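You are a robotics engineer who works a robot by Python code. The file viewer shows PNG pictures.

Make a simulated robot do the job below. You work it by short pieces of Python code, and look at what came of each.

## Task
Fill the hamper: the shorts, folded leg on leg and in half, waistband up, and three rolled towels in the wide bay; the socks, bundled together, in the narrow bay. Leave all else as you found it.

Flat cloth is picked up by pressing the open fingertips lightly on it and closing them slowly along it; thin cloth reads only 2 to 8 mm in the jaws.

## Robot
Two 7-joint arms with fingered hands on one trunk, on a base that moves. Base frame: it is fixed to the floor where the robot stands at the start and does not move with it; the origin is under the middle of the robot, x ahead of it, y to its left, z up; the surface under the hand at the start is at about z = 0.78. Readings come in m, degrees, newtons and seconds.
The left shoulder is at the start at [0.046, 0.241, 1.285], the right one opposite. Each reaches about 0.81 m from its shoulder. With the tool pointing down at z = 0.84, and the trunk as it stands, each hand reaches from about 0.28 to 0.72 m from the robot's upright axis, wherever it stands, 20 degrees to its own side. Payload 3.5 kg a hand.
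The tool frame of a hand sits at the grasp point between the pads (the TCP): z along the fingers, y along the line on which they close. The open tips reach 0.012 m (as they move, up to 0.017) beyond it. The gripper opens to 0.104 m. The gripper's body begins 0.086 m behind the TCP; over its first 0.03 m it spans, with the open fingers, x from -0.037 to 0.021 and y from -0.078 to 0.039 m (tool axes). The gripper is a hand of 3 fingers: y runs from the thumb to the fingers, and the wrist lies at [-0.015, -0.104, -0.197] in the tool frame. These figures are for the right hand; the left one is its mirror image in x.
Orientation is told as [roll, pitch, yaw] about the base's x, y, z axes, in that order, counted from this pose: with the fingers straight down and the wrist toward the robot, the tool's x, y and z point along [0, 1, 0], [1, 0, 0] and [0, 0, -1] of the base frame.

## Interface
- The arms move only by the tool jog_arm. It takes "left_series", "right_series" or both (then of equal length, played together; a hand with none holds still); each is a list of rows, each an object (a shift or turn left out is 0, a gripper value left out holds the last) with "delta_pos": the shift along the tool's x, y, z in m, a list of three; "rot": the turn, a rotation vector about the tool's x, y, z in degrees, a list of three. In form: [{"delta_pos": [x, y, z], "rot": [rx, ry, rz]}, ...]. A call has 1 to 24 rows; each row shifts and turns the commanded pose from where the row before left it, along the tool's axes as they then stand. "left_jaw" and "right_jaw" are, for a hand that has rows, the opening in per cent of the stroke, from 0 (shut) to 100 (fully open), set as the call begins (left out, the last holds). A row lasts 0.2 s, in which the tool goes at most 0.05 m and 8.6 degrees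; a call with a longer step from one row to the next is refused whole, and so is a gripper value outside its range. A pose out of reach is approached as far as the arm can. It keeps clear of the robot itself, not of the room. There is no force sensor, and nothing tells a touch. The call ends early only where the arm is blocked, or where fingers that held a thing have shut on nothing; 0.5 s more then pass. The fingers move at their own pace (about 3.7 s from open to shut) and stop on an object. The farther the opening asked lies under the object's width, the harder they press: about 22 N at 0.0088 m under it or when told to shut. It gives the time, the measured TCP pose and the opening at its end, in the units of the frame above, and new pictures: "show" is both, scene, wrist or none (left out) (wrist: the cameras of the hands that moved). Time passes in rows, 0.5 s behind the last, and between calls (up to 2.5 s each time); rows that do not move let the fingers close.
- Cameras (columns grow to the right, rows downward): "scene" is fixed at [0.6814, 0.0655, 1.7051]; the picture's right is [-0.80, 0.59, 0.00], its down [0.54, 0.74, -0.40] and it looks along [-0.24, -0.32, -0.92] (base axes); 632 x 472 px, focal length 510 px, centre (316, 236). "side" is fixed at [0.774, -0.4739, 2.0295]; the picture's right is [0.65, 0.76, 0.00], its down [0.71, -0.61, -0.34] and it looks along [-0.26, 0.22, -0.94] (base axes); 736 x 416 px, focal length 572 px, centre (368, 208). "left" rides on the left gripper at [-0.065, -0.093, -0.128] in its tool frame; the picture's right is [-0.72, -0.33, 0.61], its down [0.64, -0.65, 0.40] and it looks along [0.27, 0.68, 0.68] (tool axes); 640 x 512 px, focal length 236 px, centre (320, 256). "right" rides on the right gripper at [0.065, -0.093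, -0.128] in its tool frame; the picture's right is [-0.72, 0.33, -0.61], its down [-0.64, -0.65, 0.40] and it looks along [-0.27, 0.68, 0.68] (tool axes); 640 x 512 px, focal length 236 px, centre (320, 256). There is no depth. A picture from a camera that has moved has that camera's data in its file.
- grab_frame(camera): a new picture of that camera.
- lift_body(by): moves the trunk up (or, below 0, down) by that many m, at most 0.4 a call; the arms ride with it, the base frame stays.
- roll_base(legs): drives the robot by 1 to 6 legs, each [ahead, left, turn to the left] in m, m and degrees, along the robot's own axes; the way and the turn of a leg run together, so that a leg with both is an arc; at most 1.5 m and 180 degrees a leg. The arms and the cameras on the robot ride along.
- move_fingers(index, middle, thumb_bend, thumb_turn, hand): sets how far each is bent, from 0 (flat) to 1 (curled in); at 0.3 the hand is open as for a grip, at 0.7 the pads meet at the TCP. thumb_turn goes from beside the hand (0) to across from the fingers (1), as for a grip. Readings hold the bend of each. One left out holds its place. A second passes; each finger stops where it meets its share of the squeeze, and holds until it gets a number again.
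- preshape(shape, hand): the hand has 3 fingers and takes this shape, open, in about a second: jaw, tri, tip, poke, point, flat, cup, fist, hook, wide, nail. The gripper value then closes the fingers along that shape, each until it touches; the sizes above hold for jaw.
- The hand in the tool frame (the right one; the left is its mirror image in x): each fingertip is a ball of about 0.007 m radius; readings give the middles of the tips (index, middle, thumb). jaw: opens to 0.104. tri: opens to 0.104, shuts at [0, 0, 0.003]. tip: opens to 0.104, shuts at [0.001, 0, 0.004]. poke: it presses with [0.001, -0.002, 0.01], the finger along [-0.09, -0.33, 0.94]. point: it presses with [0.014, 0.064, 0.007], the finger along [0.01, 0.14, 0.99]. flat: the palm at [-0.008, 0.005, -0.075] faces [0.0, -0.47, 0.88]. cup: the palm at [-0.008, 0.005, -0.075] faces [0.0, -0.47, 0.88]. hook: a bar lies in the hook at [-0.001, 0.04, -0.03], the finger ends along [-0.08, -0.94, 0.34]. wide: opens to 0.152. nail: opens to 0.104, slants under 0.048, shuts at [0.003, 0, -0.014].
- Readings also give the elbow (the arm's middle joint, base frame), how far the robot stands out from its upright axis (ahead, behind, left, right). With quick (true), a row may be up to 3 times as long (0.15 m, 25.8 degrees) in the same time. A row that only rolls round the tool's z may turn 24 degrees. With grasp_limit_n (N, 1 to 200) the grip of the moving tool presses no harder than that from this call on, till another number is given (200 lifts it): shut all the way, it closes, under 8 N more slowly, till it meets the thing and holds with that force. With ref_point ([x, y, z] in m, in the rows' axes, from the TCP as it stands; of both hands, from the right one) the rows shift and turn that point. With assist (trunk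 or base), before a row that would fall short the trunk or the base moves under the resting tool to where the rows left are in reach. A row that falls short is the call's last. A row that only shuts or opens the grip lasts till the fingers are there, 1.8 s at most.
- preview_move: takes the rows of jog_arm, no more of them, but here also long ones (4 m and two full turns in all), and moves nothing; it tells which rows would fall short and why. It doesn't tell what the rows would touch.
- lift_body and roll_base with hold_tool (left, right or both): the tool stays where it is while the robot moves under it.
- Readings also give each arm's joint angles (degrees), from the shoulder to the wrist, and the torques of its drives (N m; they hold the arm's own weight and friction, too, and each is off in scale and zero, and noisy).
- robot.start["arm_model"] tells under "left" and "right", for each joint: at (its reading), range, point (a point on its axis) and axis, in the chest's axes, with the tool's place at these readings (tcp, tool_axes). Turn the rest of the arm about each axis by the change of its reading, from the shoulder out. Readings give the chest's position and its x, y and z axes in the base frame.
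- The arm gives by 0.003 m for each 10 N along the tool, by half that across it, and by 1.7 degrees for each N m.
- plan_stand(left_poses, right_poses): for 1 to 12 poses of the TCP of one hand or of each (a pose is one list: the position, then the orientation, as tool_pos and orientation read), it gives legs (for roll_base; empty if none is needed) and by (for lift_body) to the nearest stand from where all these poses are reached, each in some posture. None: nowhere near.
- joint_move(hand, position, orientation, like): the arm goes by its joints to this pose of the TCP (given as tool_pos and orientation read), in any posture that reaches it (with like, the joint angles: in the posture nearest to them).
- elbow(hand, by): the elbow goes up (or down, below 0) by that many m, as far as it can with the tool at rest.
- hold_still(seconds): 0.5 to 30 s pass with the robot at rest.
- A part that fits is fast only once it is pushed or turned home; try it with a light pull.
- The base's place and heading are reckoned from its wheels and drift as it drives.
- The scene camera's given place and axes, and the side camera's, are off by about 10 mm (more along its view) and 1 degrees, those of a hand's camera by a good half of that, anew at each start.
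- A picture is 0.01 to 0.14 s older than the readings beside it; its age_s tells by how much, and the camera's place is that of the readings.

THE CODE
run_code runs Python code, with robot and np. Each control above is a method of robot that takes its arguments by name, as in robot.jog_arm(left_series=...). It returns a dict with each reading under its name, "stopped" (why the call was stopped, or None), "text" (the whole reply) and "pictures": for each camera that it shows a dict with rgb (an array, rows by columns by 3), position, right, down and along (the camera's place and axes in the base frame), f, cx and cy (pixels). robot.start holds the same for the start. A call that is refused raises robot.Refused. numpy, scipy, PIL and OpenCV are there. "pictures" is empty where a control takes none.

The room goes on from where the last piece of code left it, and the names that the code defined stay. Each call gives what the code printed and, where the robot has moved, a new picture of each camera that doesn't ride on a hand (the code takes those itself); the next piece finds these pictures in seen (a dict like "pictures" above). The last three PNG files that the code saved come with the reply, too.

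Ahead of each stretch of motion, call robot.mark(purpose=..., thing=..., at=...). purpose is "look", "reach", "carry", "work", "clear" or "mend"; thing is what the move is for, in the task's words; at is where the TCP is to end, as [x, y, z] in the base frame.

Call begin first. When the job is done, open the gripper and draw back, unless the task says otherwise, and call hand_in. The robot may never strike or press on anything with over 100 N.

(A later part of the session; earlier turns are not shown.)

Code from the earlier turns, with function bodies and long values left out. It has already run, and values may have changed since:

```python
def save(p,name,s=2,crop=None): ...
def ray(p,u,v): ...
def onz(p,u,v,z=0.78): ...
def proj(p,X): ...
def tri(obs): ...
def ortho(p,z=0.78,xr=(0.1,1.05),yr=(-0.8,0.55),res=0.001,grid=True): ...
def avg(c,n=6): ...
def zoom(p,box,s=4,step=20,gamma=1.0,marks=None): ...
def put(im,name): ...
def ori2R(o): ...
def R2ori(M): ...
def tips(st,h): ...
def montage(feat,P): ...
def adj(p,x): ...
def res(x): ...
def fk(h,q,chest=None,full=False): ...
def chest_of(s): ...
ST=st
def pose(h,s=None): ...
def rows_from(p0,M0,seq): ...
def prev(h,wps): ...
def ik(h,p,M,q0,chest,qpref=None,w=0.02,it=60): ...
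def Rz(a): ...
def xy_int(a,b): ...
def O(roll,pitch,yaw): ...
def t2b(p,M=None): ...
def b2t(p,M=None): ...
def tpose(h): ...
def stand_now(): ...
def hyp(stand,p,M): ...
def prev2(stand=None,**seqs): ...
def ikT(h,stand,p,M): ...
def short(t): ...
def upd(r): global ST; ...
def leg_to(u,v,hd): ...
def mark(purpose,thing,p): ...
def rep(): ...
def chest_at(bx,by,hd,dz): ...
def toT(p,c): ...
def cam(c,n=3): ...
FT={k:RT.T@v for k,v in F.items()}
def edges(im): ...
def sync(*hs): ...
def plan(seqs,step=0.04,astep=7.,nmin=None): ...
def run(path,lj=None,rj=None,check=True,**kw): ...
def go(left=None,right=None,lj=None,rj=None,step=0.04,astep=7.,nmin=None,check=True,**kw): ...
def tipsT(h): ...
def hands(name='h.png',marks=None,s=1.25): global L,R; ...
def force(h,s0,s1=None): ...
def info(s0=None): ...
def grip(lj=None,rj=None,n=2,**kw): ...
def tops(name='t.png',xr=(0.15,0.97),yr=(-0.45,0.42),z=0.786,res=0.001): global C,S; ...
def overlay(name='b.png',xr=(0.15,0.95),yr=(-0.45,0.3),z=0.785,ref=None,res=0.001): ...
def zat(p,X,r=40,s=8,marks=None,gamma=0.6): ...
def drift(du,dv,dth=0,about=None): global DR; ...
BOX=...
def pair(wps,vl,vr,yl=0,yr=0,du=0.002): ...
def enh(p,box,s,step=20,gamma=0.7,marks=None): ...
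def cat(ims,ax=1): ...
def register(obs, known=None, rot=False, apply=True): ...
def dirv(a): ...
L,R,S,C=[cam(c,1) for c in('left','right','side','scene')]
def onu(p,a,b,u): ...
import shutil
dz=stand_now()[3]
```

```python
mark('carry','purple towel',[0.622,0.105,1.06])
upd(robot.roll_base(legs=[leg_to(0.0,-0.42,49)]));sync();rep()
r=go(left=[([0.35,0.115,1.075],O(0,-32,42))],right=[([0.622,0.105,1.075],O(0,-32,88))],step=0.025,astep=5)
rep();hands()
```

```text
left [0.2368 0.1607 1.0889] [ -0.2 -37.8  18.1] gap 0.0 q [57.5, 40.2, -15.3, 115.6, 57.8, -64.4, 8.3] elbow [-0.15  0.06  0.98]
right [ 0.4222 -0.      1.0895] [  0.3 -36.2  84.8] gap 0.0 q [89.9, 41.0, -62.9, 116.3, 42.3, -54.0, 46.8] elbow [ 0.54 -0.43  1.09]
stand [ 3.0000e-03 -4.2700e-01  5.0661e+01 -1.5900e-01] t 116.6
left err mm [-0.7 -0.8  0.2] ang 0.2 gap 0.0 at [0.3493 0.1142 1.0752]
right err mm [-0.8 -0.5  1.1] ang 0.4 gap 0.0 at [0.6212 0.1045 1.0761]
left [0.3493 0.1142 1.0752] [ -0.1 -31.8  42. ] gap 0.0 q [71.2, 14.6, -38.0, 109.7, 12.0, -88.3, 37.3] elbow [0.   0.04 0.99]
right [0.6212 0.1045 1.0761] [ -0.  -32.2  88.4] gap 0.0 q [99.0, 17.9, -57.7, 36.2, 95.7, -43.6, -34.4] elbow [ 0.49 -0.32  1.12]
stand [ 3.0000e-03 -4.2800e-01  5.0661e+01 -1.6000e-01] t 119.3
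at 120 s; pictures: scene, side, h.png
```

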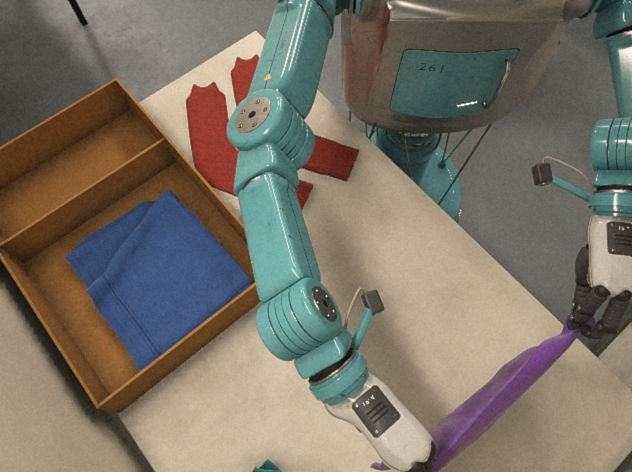

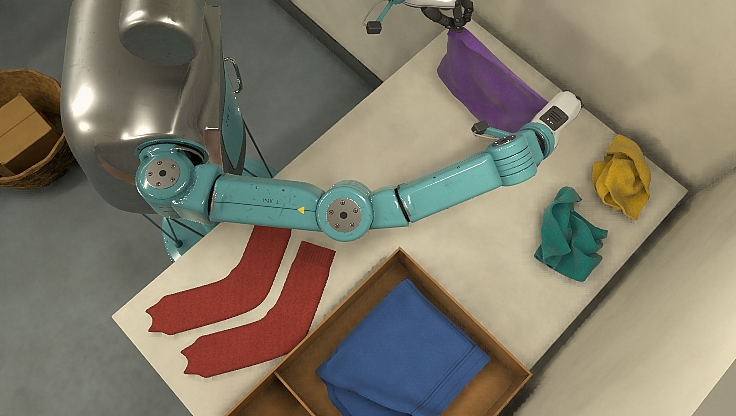

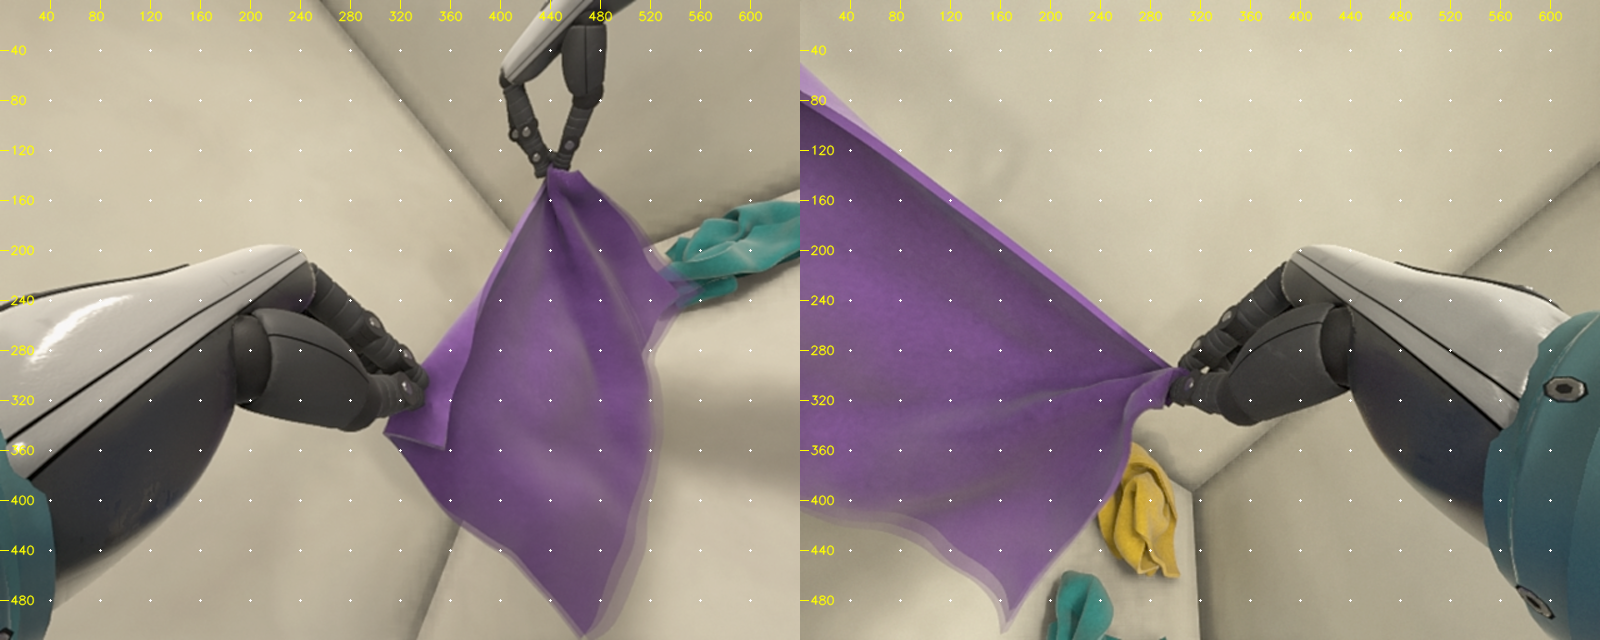

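```python
mark('carry','purple towel',[0.622,-0.14,0.803])
wl=[(0.105,1.02,-30,45),(0.055,0.975,-26,48),(-0.03,0.895,-16,54),(-0.11,0.84,-4,58),(-0.14,0.825,2,60),(-0.135,0.803,2,60)]
wr=[(0.10,1.02,-30,90),(0.05,0.975,-26,92),(-0.035,0.895,-16,98),(-0.115,0.84,-6,102),(-0.145,0.825,0,104),(-0.14,0.803,0,104)]
r=go(left=[([0.352,v,z],O(0,p,y)) for v,z,p,y in wl],right=[([0.622,v,z],O(0,p,y)) for v,z,p,y in wr],step=[0.025,0.018,0.022,0.022,0.015,0.012])
rep();hands();tops(xr=(0.2,0.8),yr=(-0.3,0.25),res=0.0007)
```

```text
left err mm [ 0.3 -1.1  1. ] ang 0.3 gap 0.0 at [ 0.3523 -0.1361  0.804 ]
right err mm [ 0.1 -0.8  0.7] ang 0.2 gap 0.0 at [ 0.6221 -0.1408  0.8037]
left [ 0.3523 -0.1361  0.804 ] [ 0.   1.8 59.8] gap 0.0 q [61.4, -5.2, -76.4, 96.5, 12.8, -109.9, 86.7] elbow [ 0.07 -0.06  0.94]
right [ 0.6221 -0.1408  0.8037] [-1.000e-01  1.000e-01  1.042e+02] gap 0.0 q [73.2, 48.7, -65.7, 70.3, 96.4, -56.9, -43.3] elbow [ 0.54 -0.49  1.03]
stand [ 3.0000e-03 -4.2800e-01  5.0661e+01 -1.5900e-01] t 124.8
at 125 s; pictures: scene, side, h.png, t.png
```

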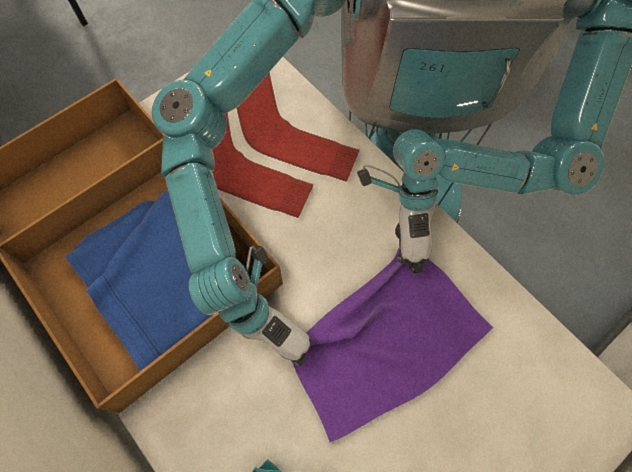

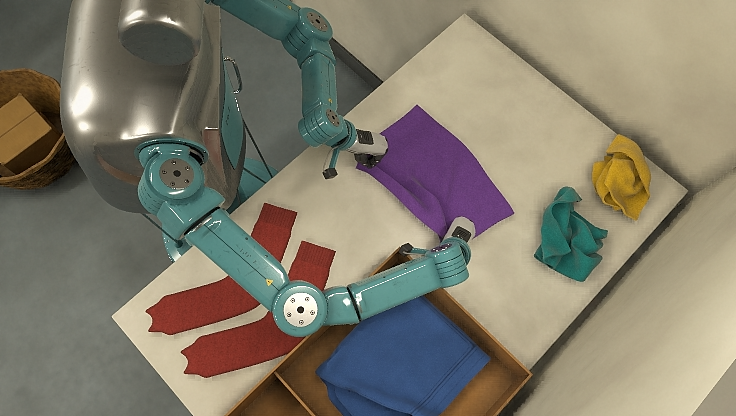

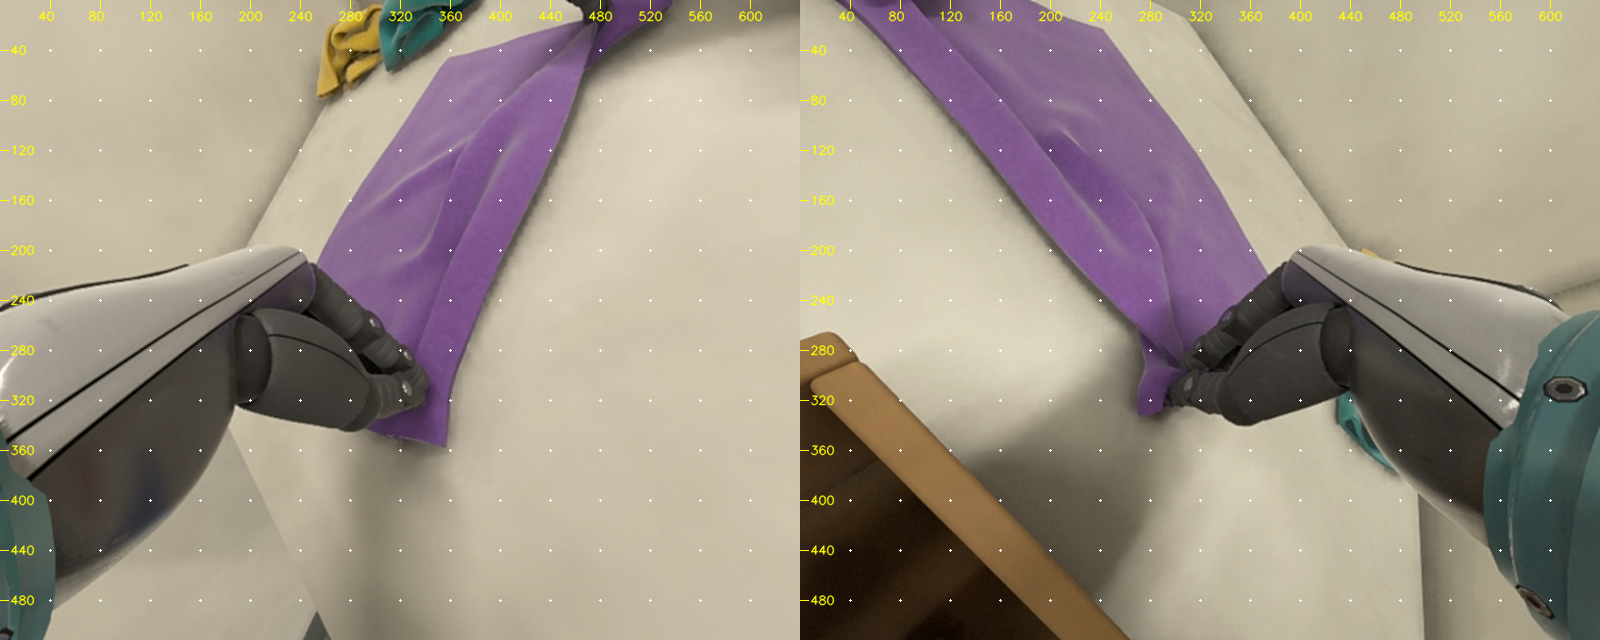

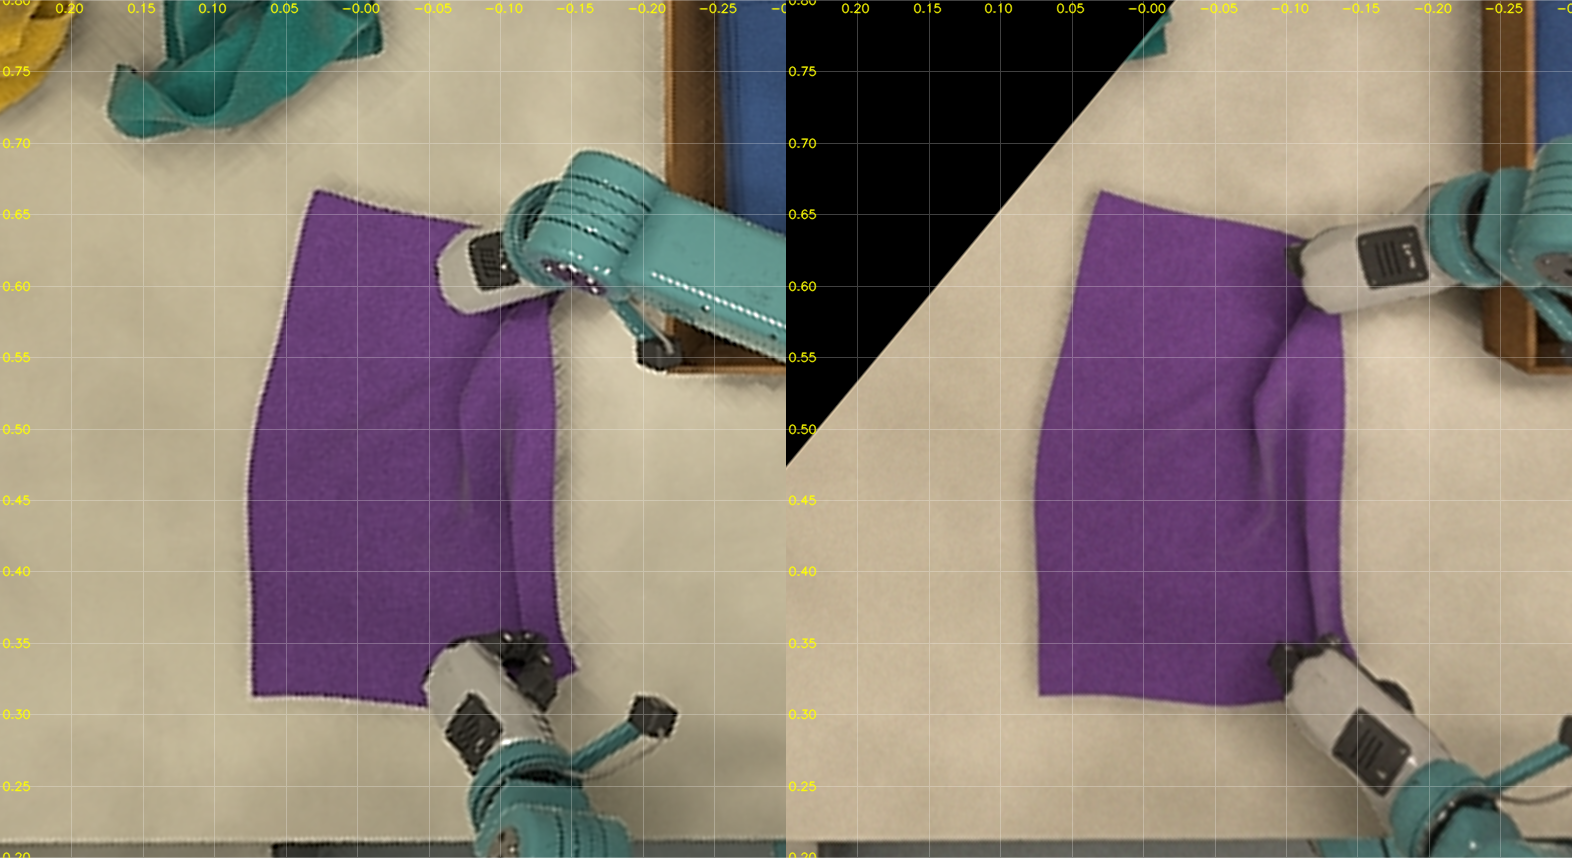

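```python
mark('clear','purple towel',[0.60,-0.14,0.92])
grip(42,42,n=1)
r=go(left=[([0.352,-0.135,0.84],O(0,0,58)),([0.34,-0.10,0.90],O(0,-2,48))],right=[([0.622,-0.14,0.85],O(0,0,100)),([0.56,-0.17,0.925],O(0,-2,70))],step=0.03)
rep();hands();tops(xr=(0.2,0.8),yr=(-0.3,0.25),res=0.0007)
```

```text
gaps 0.0452 0.0448 dt 1.5 z 0.8038 0.8031
left err mm [-0.2 -0.7  0.5] ang 0.2 gap 0.0448 at [ 0.3398 -0.1007  0.9005]
right err mm [ 0.3 -0.5  0.9] ang 0.1 gap 0.0448 at [ 0.5603 -0.1705  0.9259]
left [ 0.3398 -0.1007  0.9005] [-0.1 -2.1 48.1] gap 0.0448 q [87.4, 5.8, -83.1, 110.5, 38.7, -104.1, 91.6] elbow [0.06 0.03 1.05]
right [ 0.5603 -0.1705  0.9259] [-0.1 -2.1 70. ] gap 0.0448 q [82.4, 64.5, -67.3, 113.8, 65.3, -63.9, 31.2] elbow [ 0.55 -0.56  1.08]
stand [ 3.0000e-03 -4.2800e-01  5.0661e+01 -1.6000e-01] t 128.1
at 128 s; pictures: scene, side, h.png, t.png
```

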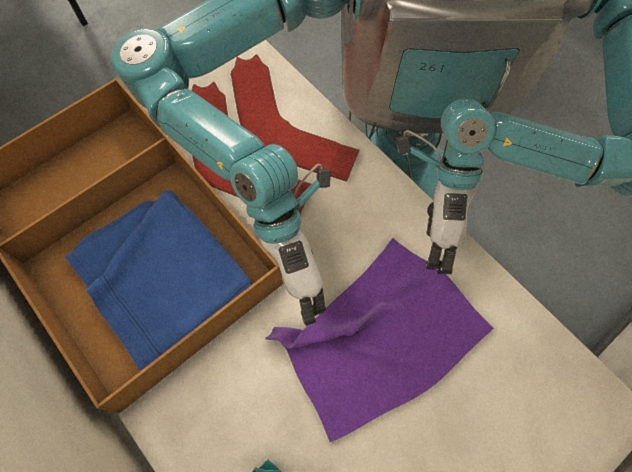

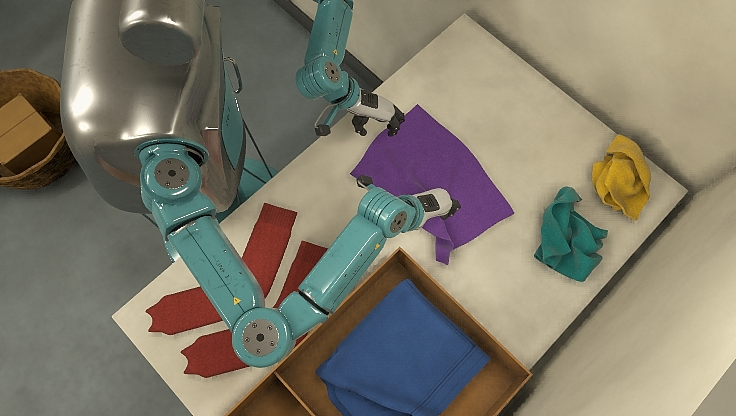

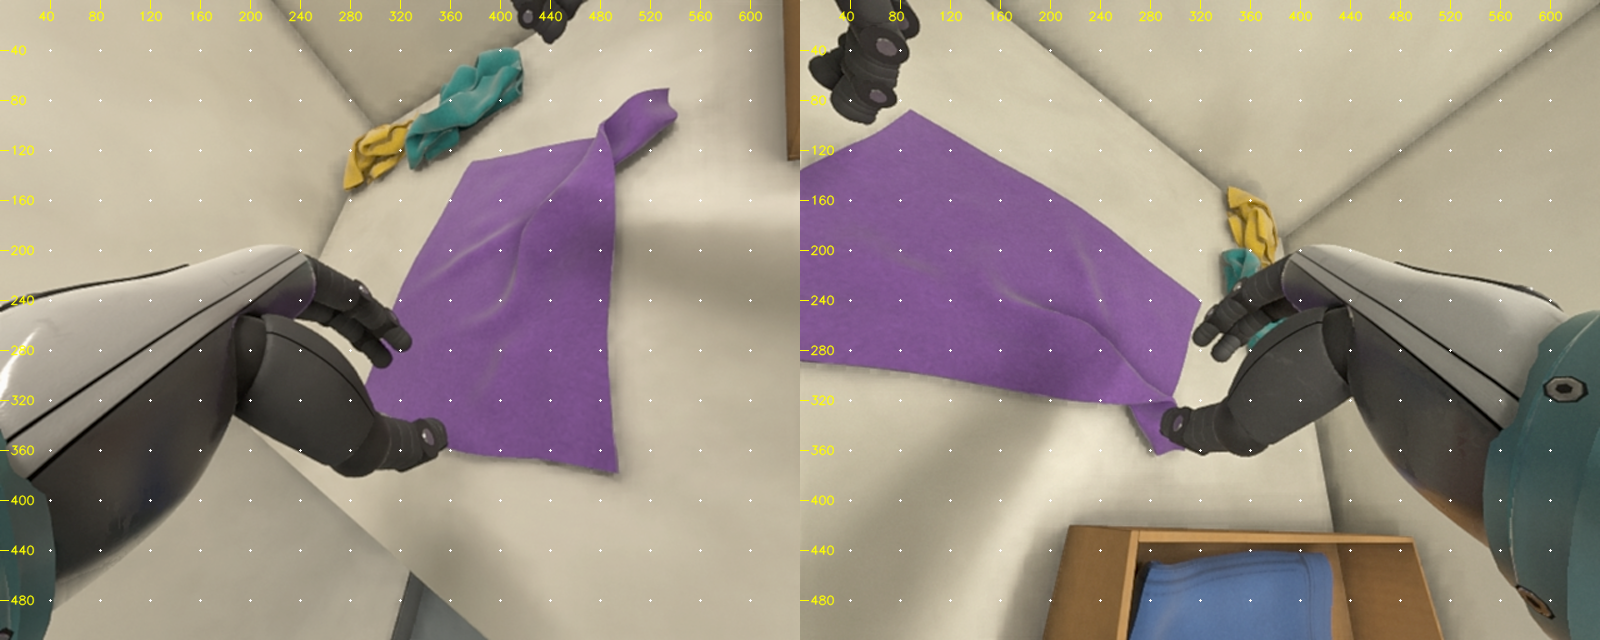

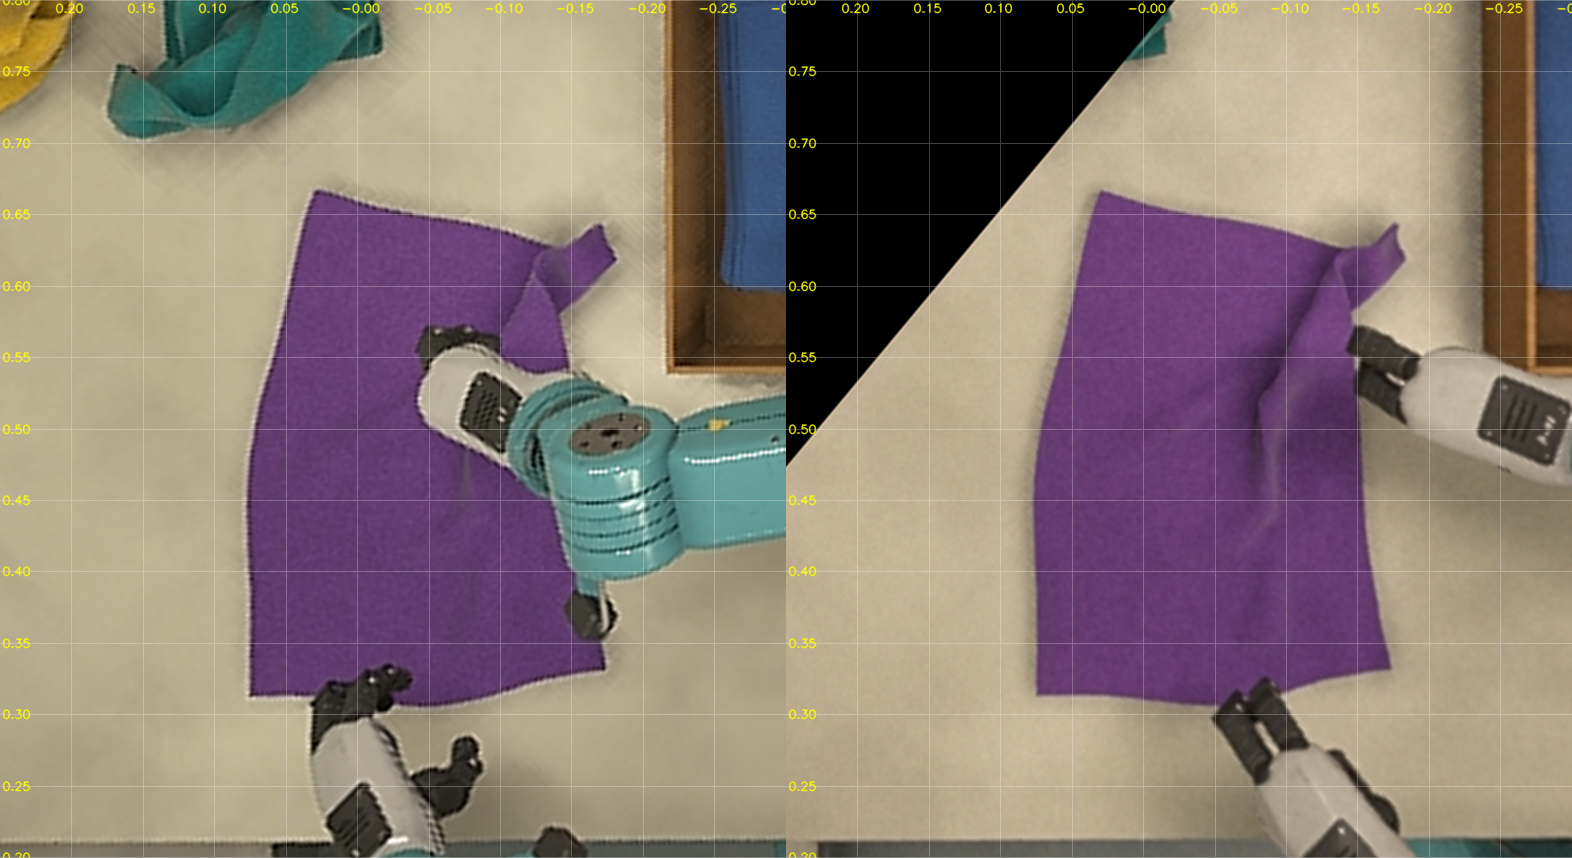

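```python
put(cat([enh(C,(255,290,365,380),8,10),enh(S,(415,205,485,275),10,10)]),'a.png')
put(cat([enh(L,(440,55,550,175),7,10),enh(R,(225,280,325,375),8,10)]),'b.png')
```

```text
at 128 s; pictures: a.png, b.png
```

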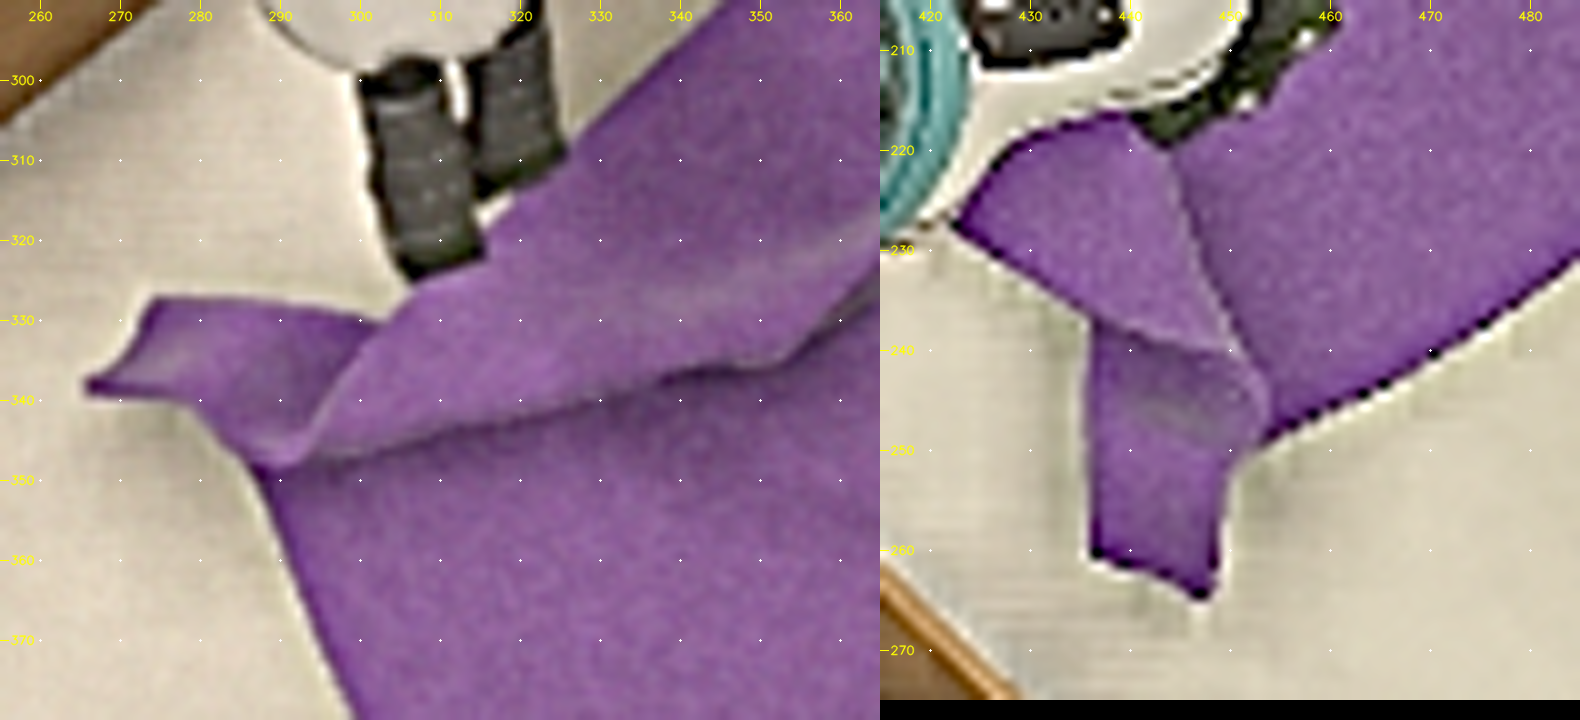

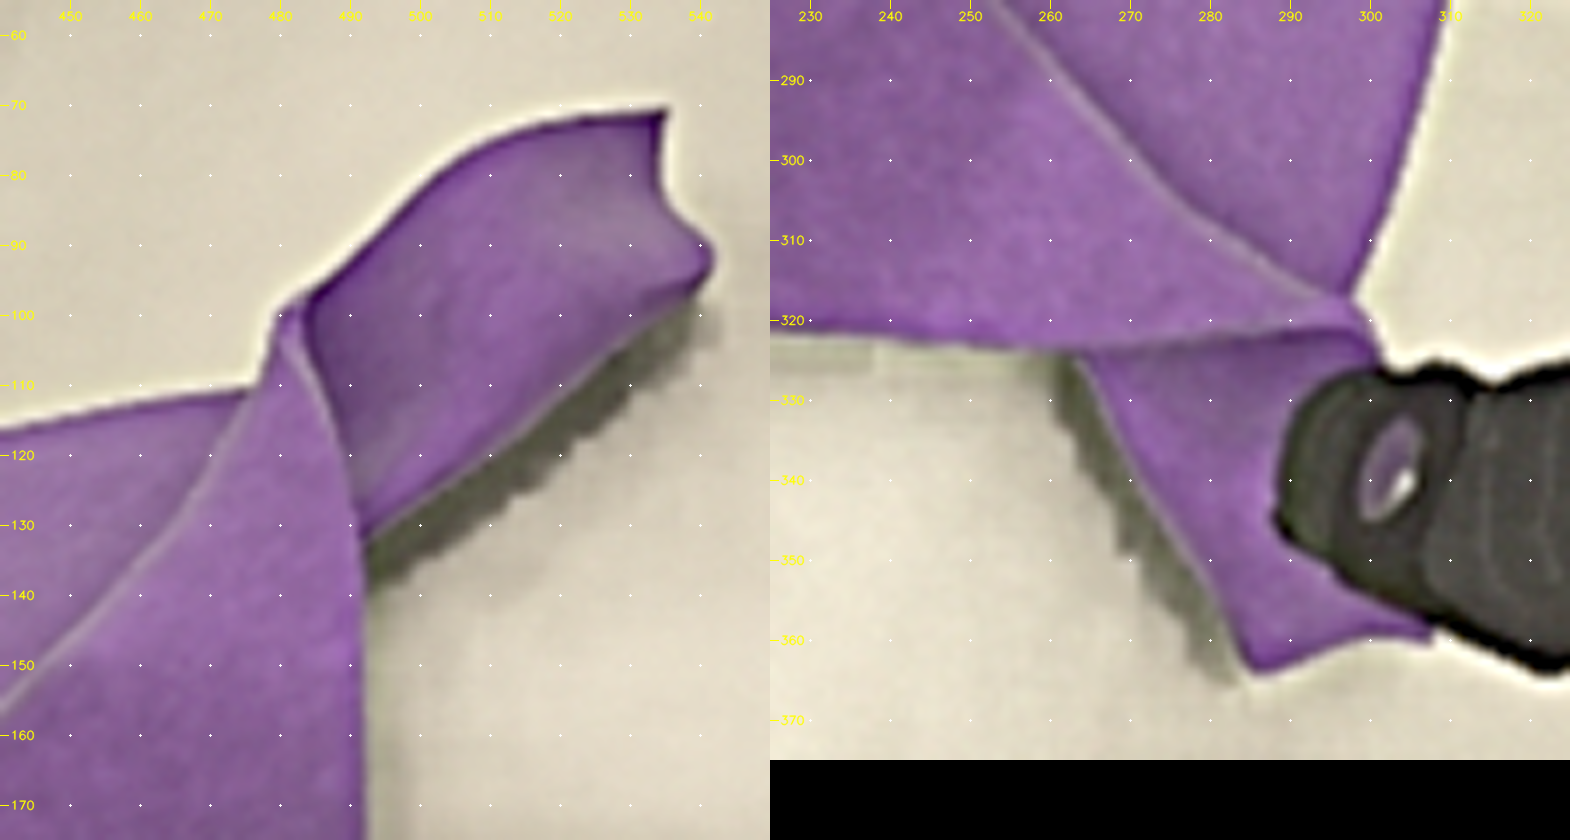

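```python
mark('reach','purple towel',[0.575,-0.11,0.81])
upd(robot.roll_base(legs=[leg_to(-0.06,-0.2,13)]));sync();rep();print(ST['stands out'])
TW=[onz(C,*uv,0.786) for uv in((492.5,327),(393,238),(331,441))]
hands(marks=BOX+[FT['s2b'],FT['s2a'],FT['s1a'],FT['s1b']]+TW,s=1.4);S,C=cam('side'),cam('scene')
```

```text
left [ 0.4106 -0.1549  0.9004] [-0.1 -2.1  9. ] gap 0.0448 q [87.3, 5.8, -83.1, 110.5, 38.7, -103.9, 91.5] elbow [0.27 0.12 1.05]
right [ 0.5381 -0.3478  0.9254] [-0.1 -2.  31.1] gap 0.0448 q [82.4, 64.6, -67.3, 113.8, 65.4, -63.9, 31.1] elbow [ 0.28 -0.64  1.08]
stand [-0.056 -0.195 11.861 -0.16 ] t 130.4
[0.62, 0.24, 0.3, 0.57]
at 130 s; pictures: scene, side, h.png
```

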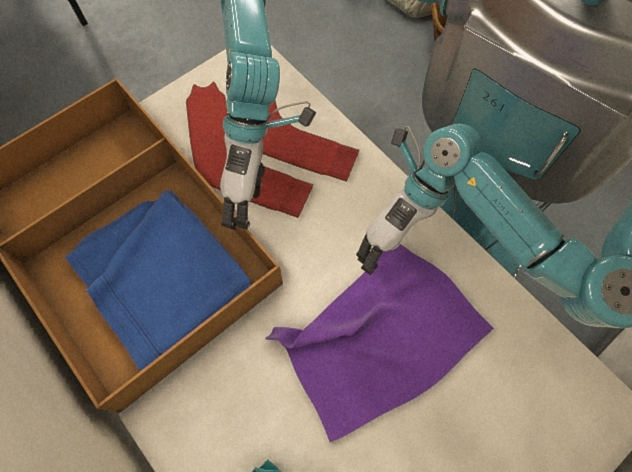

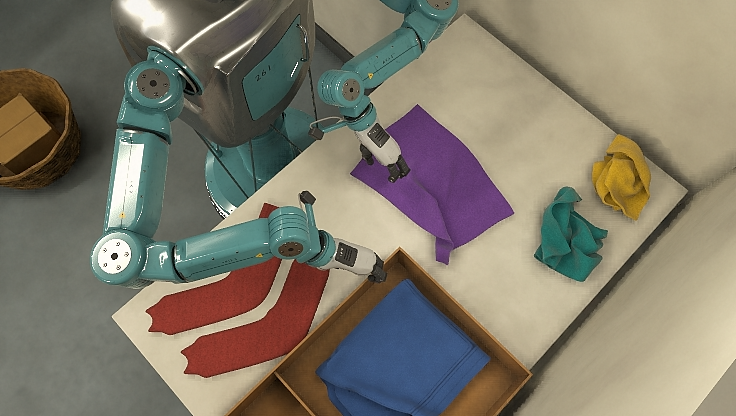

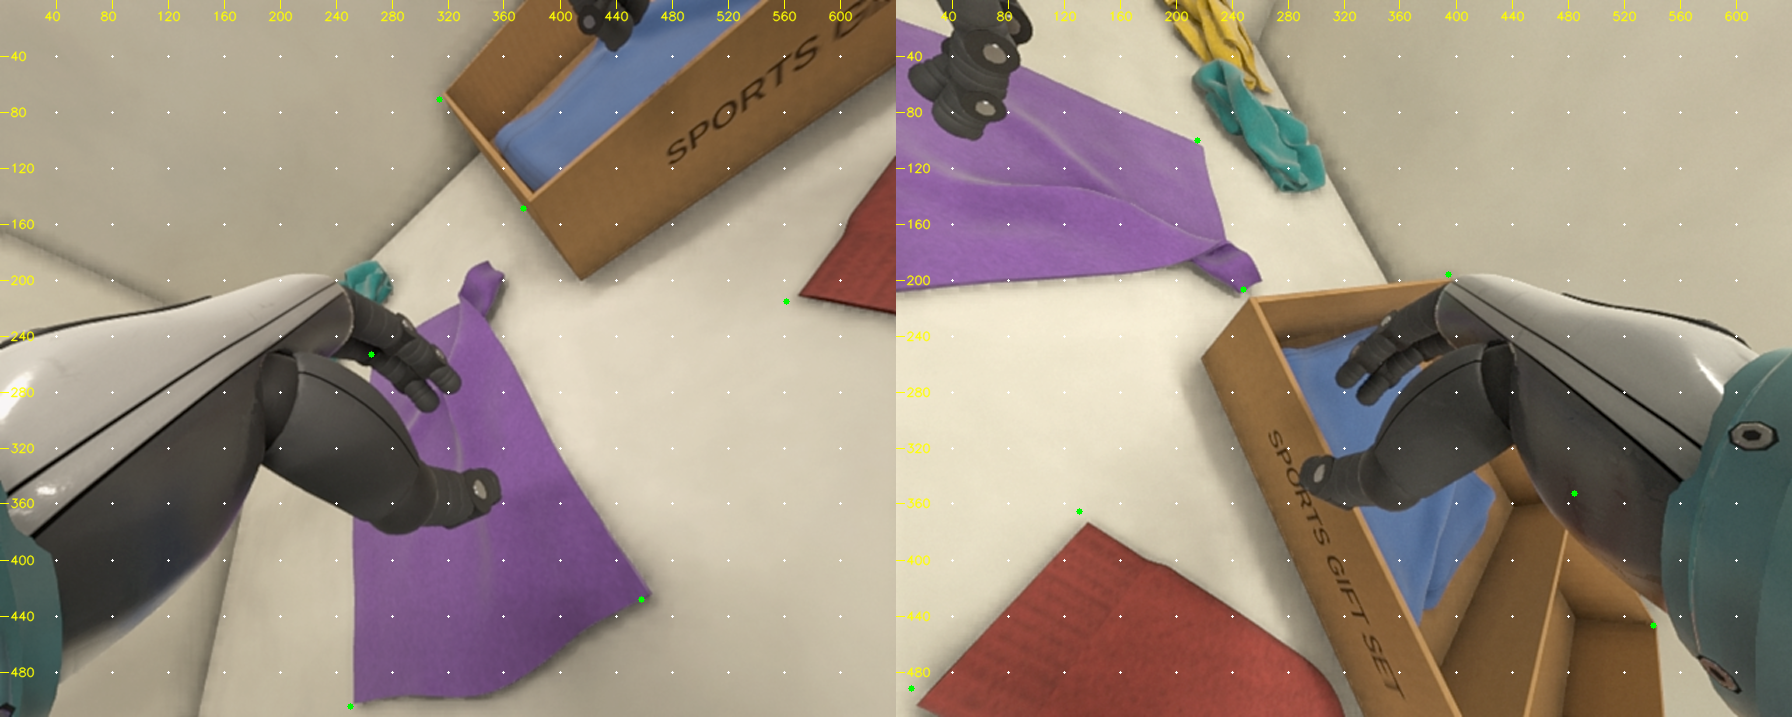

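```python
register({'bNL':[(L,379,144),(R,254,212)],'bFL':[(L,317,67)],'s2b':[(L,571,211),(R,137,373)],'a':[(L,465,424)],'b':[(L,253,502)],'c':[(R,219,104)]},
 known={'bNL':FT['bNL'],'bFL':FT['bFL'],'s2b':FT['s2b'],'a':TW[1],'b':TW[0],'c':TW[2]},rot=True)
r=go(left=[([0.52,-0.04,0.87],O(0,-2,-8)),([0.60,0.0,0.815],O(0,-2,-18))],right=[([0.53,-0.22,0.92],O(0,-2,28)),([0.575,-0.122,0.835],O(0,-2,25))],rj=12,step=0.04)
if r:
    mark('work','purple towel',[0.58,-0.175,0.80])
    sF=ST
    r=go(left=[([0.602,0.0,0.7928],O(0,-2,-18))],right=[([0.577,-0.122,0.80],O(0,-2,25))],step=0.012);info(sF)
    r=go(left=[([0.602,0.022,0.7928],O(0,-2,-18))],right=[([0.58,-0.165,0.798],O(0,-2,25))],step=0.008);info(sF)
    rep();hands();tops(xr=(0.2,0.8),yr=(-0.3,0.25),res=0.0007)
```

```text
drift [-0.0015  0.0048  0.1938] rms 0.56
left err mm [-0.2  0.1  0.6] ang 0.3 gap 0.0448 at [5.998e-01 1.000e-04 8.156e-01]
right err mm [-0.6  0.9  0.5] ang 0.3 gap 0.0126 at [ 0.5744 -0.1211  0.8355]
left err mm [0.3 0.5 2.1] ang 0.2 gap 0.045 at [6.023e-01 5.000e-04 7.949e-01]
right err mm [-0.2  0.7  1. ] ang 0.2 gap 0.0127 at [ 0.5768 -0.1213  0.801 ]
left tips [[-0.0059, 0.0289, 0.0034], [0.0116, 0.0288, 0.0041], [-0.0003, -0.0316, 0.0035]] bend [0.53, 0.54, 0.52, 1.0] tipz [0.7855 0.7848 0.7833] F [-0.5  0.8  3. ]
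right tips [[0.006, 0.0137, 0.004], [-0.011, 0.0133, 0.0036], [0.0003, -0.0136, 0.0033]] bend [0.65, 0.66, 0.65, 1.0] tipz [0.7905 0.7909 0.7902] F [ 0.6 -0.   1.7]
left err mm [ 0.7 -1.6  2.2] ang 0.3 gap 0.0422 at [0.6027 0.0204 0.795 ]
right err mm [-0.5  0.4  1.2] ang 0.1 gap 0.0132 at [ 0.5795 -0.1646  0.7992]
left tips [[-0.0059, 0.0289, 0.0034], [0.0116, 0.0288, 0.0041], [0.0007, -0.0285, 0.0026]] bend [0.53, 0.53, 0.54, 1.0] tipz [0.7857 0.785  0.7843] F [ 2.1 -2.3  1.1]
right tips [[0.0057, 0.0131, 0.0044], [-0.011, 0.0138, 0.0031], [0.0003, -0.0136, 0.0033]] bend [0.65, 0.65, 0.65, 1.0] tipz [0.7883 0.7896 0.7884] F [-0.2  1.6  2.7]
left [0.6027 0.0204 0.795 ] [  0.   -2.2 -18.2] gap 0.0422 q [81.8, 16.9, -79.7, 58.6, 62.2, -45.6, 15.0] elbow [0.25 0.18 1.03]
right [ 0.5795 -0.1646  0.7992] [ 0.  -2.  24.9] gap 0.0132 q [76.3, 28.7, -77.5, 87.3, 38.6, -61.7, 51.3] elbow [ 0.36 -0.47  1.01]
stand [-0.057 -0.19  12.055 -0.16 ] t 135.3
at 136 s; pictures: scene, side, h.png, t.png
```

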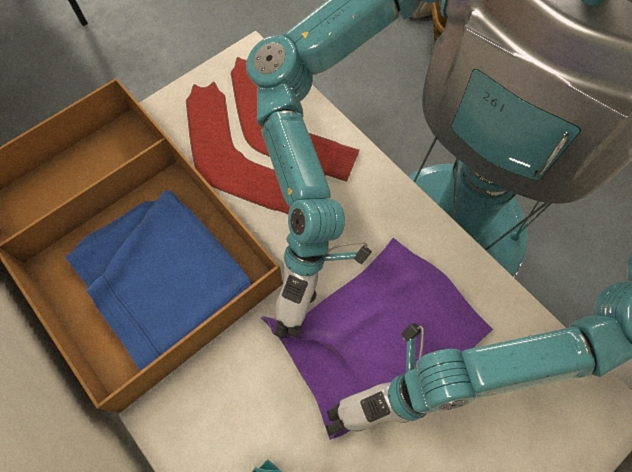

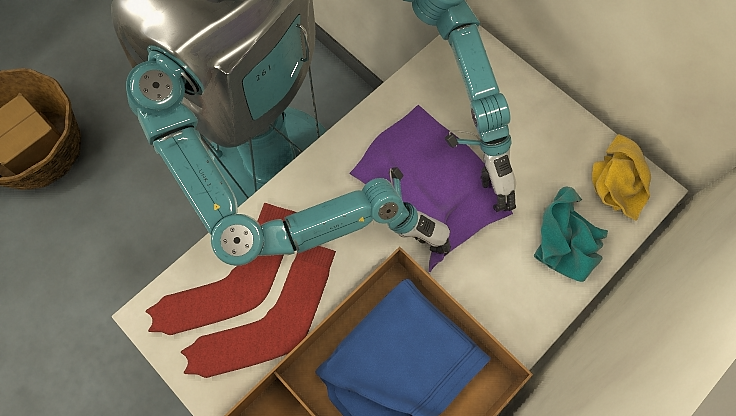

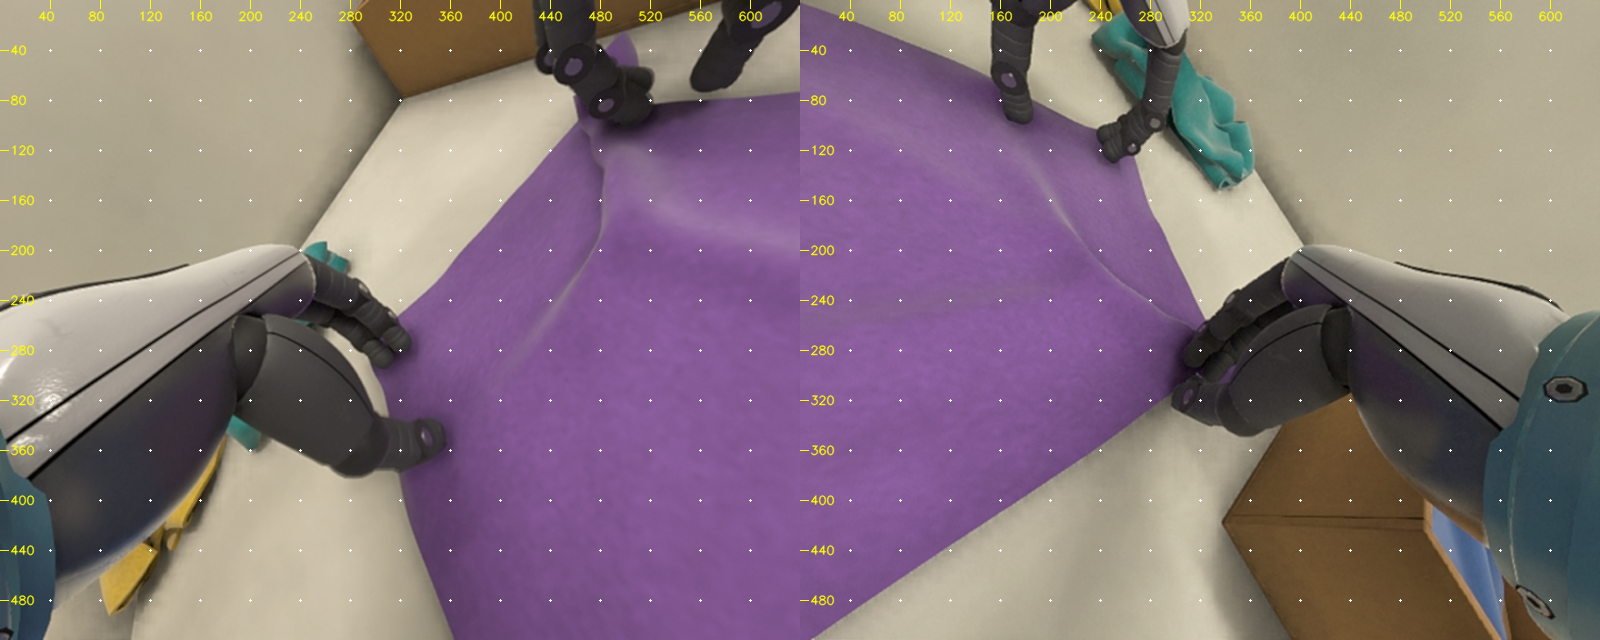

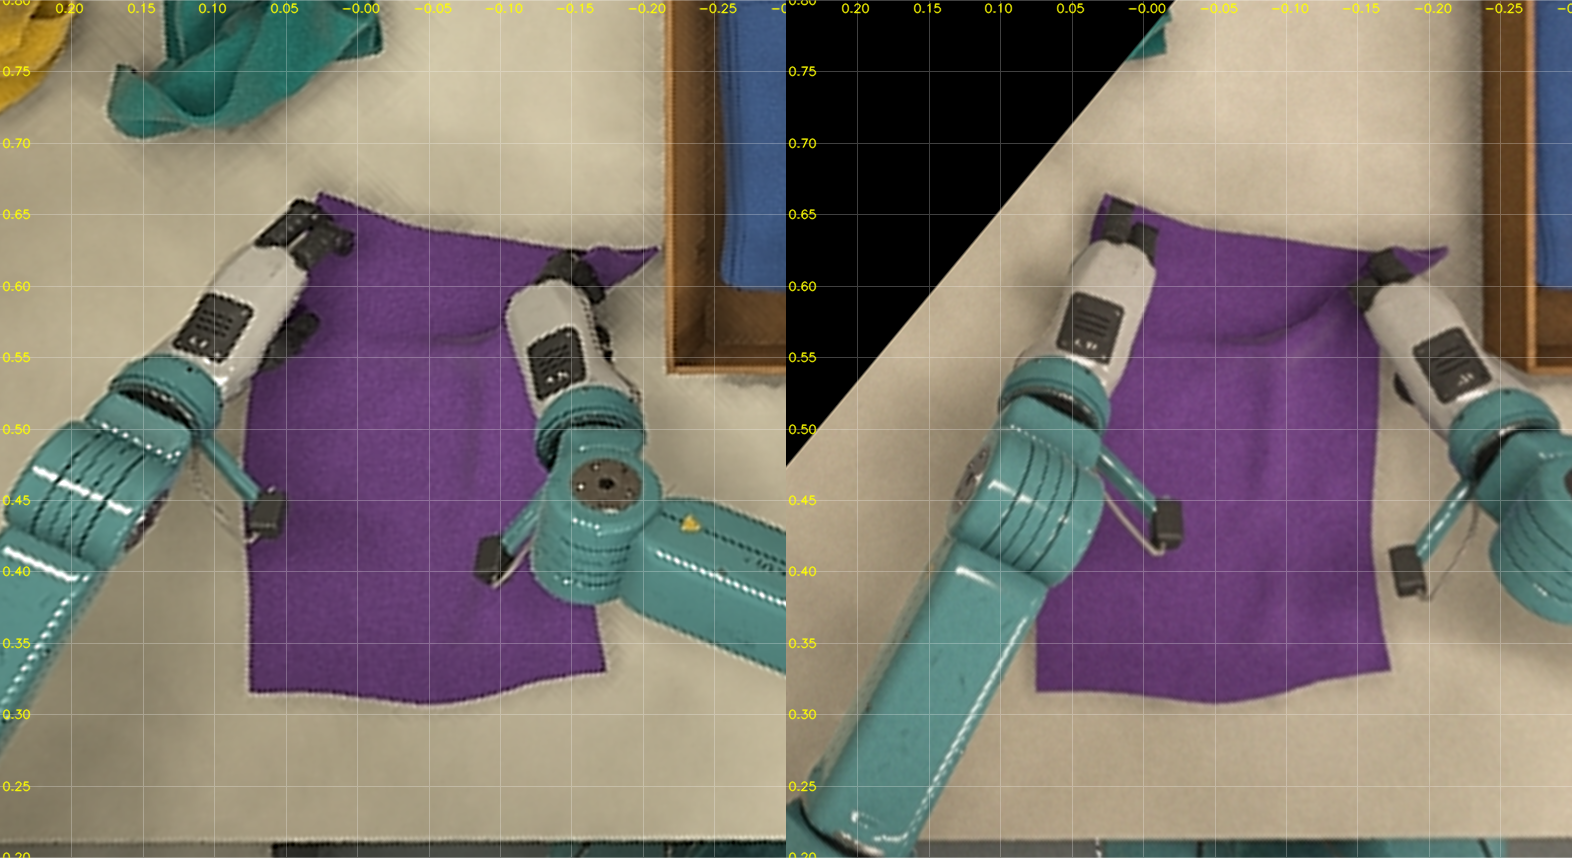

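```python
mark('mend','purple towel',[0.67,-0.11,0.794])
r=go(right=[([0.585,-0.155,0.83],O(0,-2,28)),([0.612,-0.10,0.82],O(0,-2,35)),([0.613,-0.098,0.793],O(0,-2,35))],step=[0.02,0.03,0.012])
if r:
    r=go(right=[([0.665,-0.105,0.793],O(0,-2,35))],step=0.01)
    rep();hands();tops(xr=(0.2,0.8),yr=(-0.3,0.25),res=0.0007)
```

```text
right err mm [-0.4  0.9  1.9] ang 0.3 gap 0.013 at [ 0.6126 -0.0971  0.7949]
right err mm [-1.2  0.8  1.7] ang 0.2 gap 0.0144 at [ 0.6638 -0.1042  0.7947]
left [0.6026 0.022  0.7947] [  0.1  -2.1 -18.1] gap 0.0437 q [81.8, 17.0, -79.7, 58.4, 62.2, -45.6, 14.9] elbow [0.25 0.18 1.03]
right [ 0.6638 -0.1042  0.7947] [ 0.2 -2.1 35. ] gap 0.0144 q [82.0, 6.6, -74.2, 40.9, 58.9, -45.4, 13.7] elbow [ 0.37 -0.36  1.03]
stand [-0.057 -0.19  12.055 -0.159] t 139.4
at 139 s; pictures: scene, side, h.png, t.png
```

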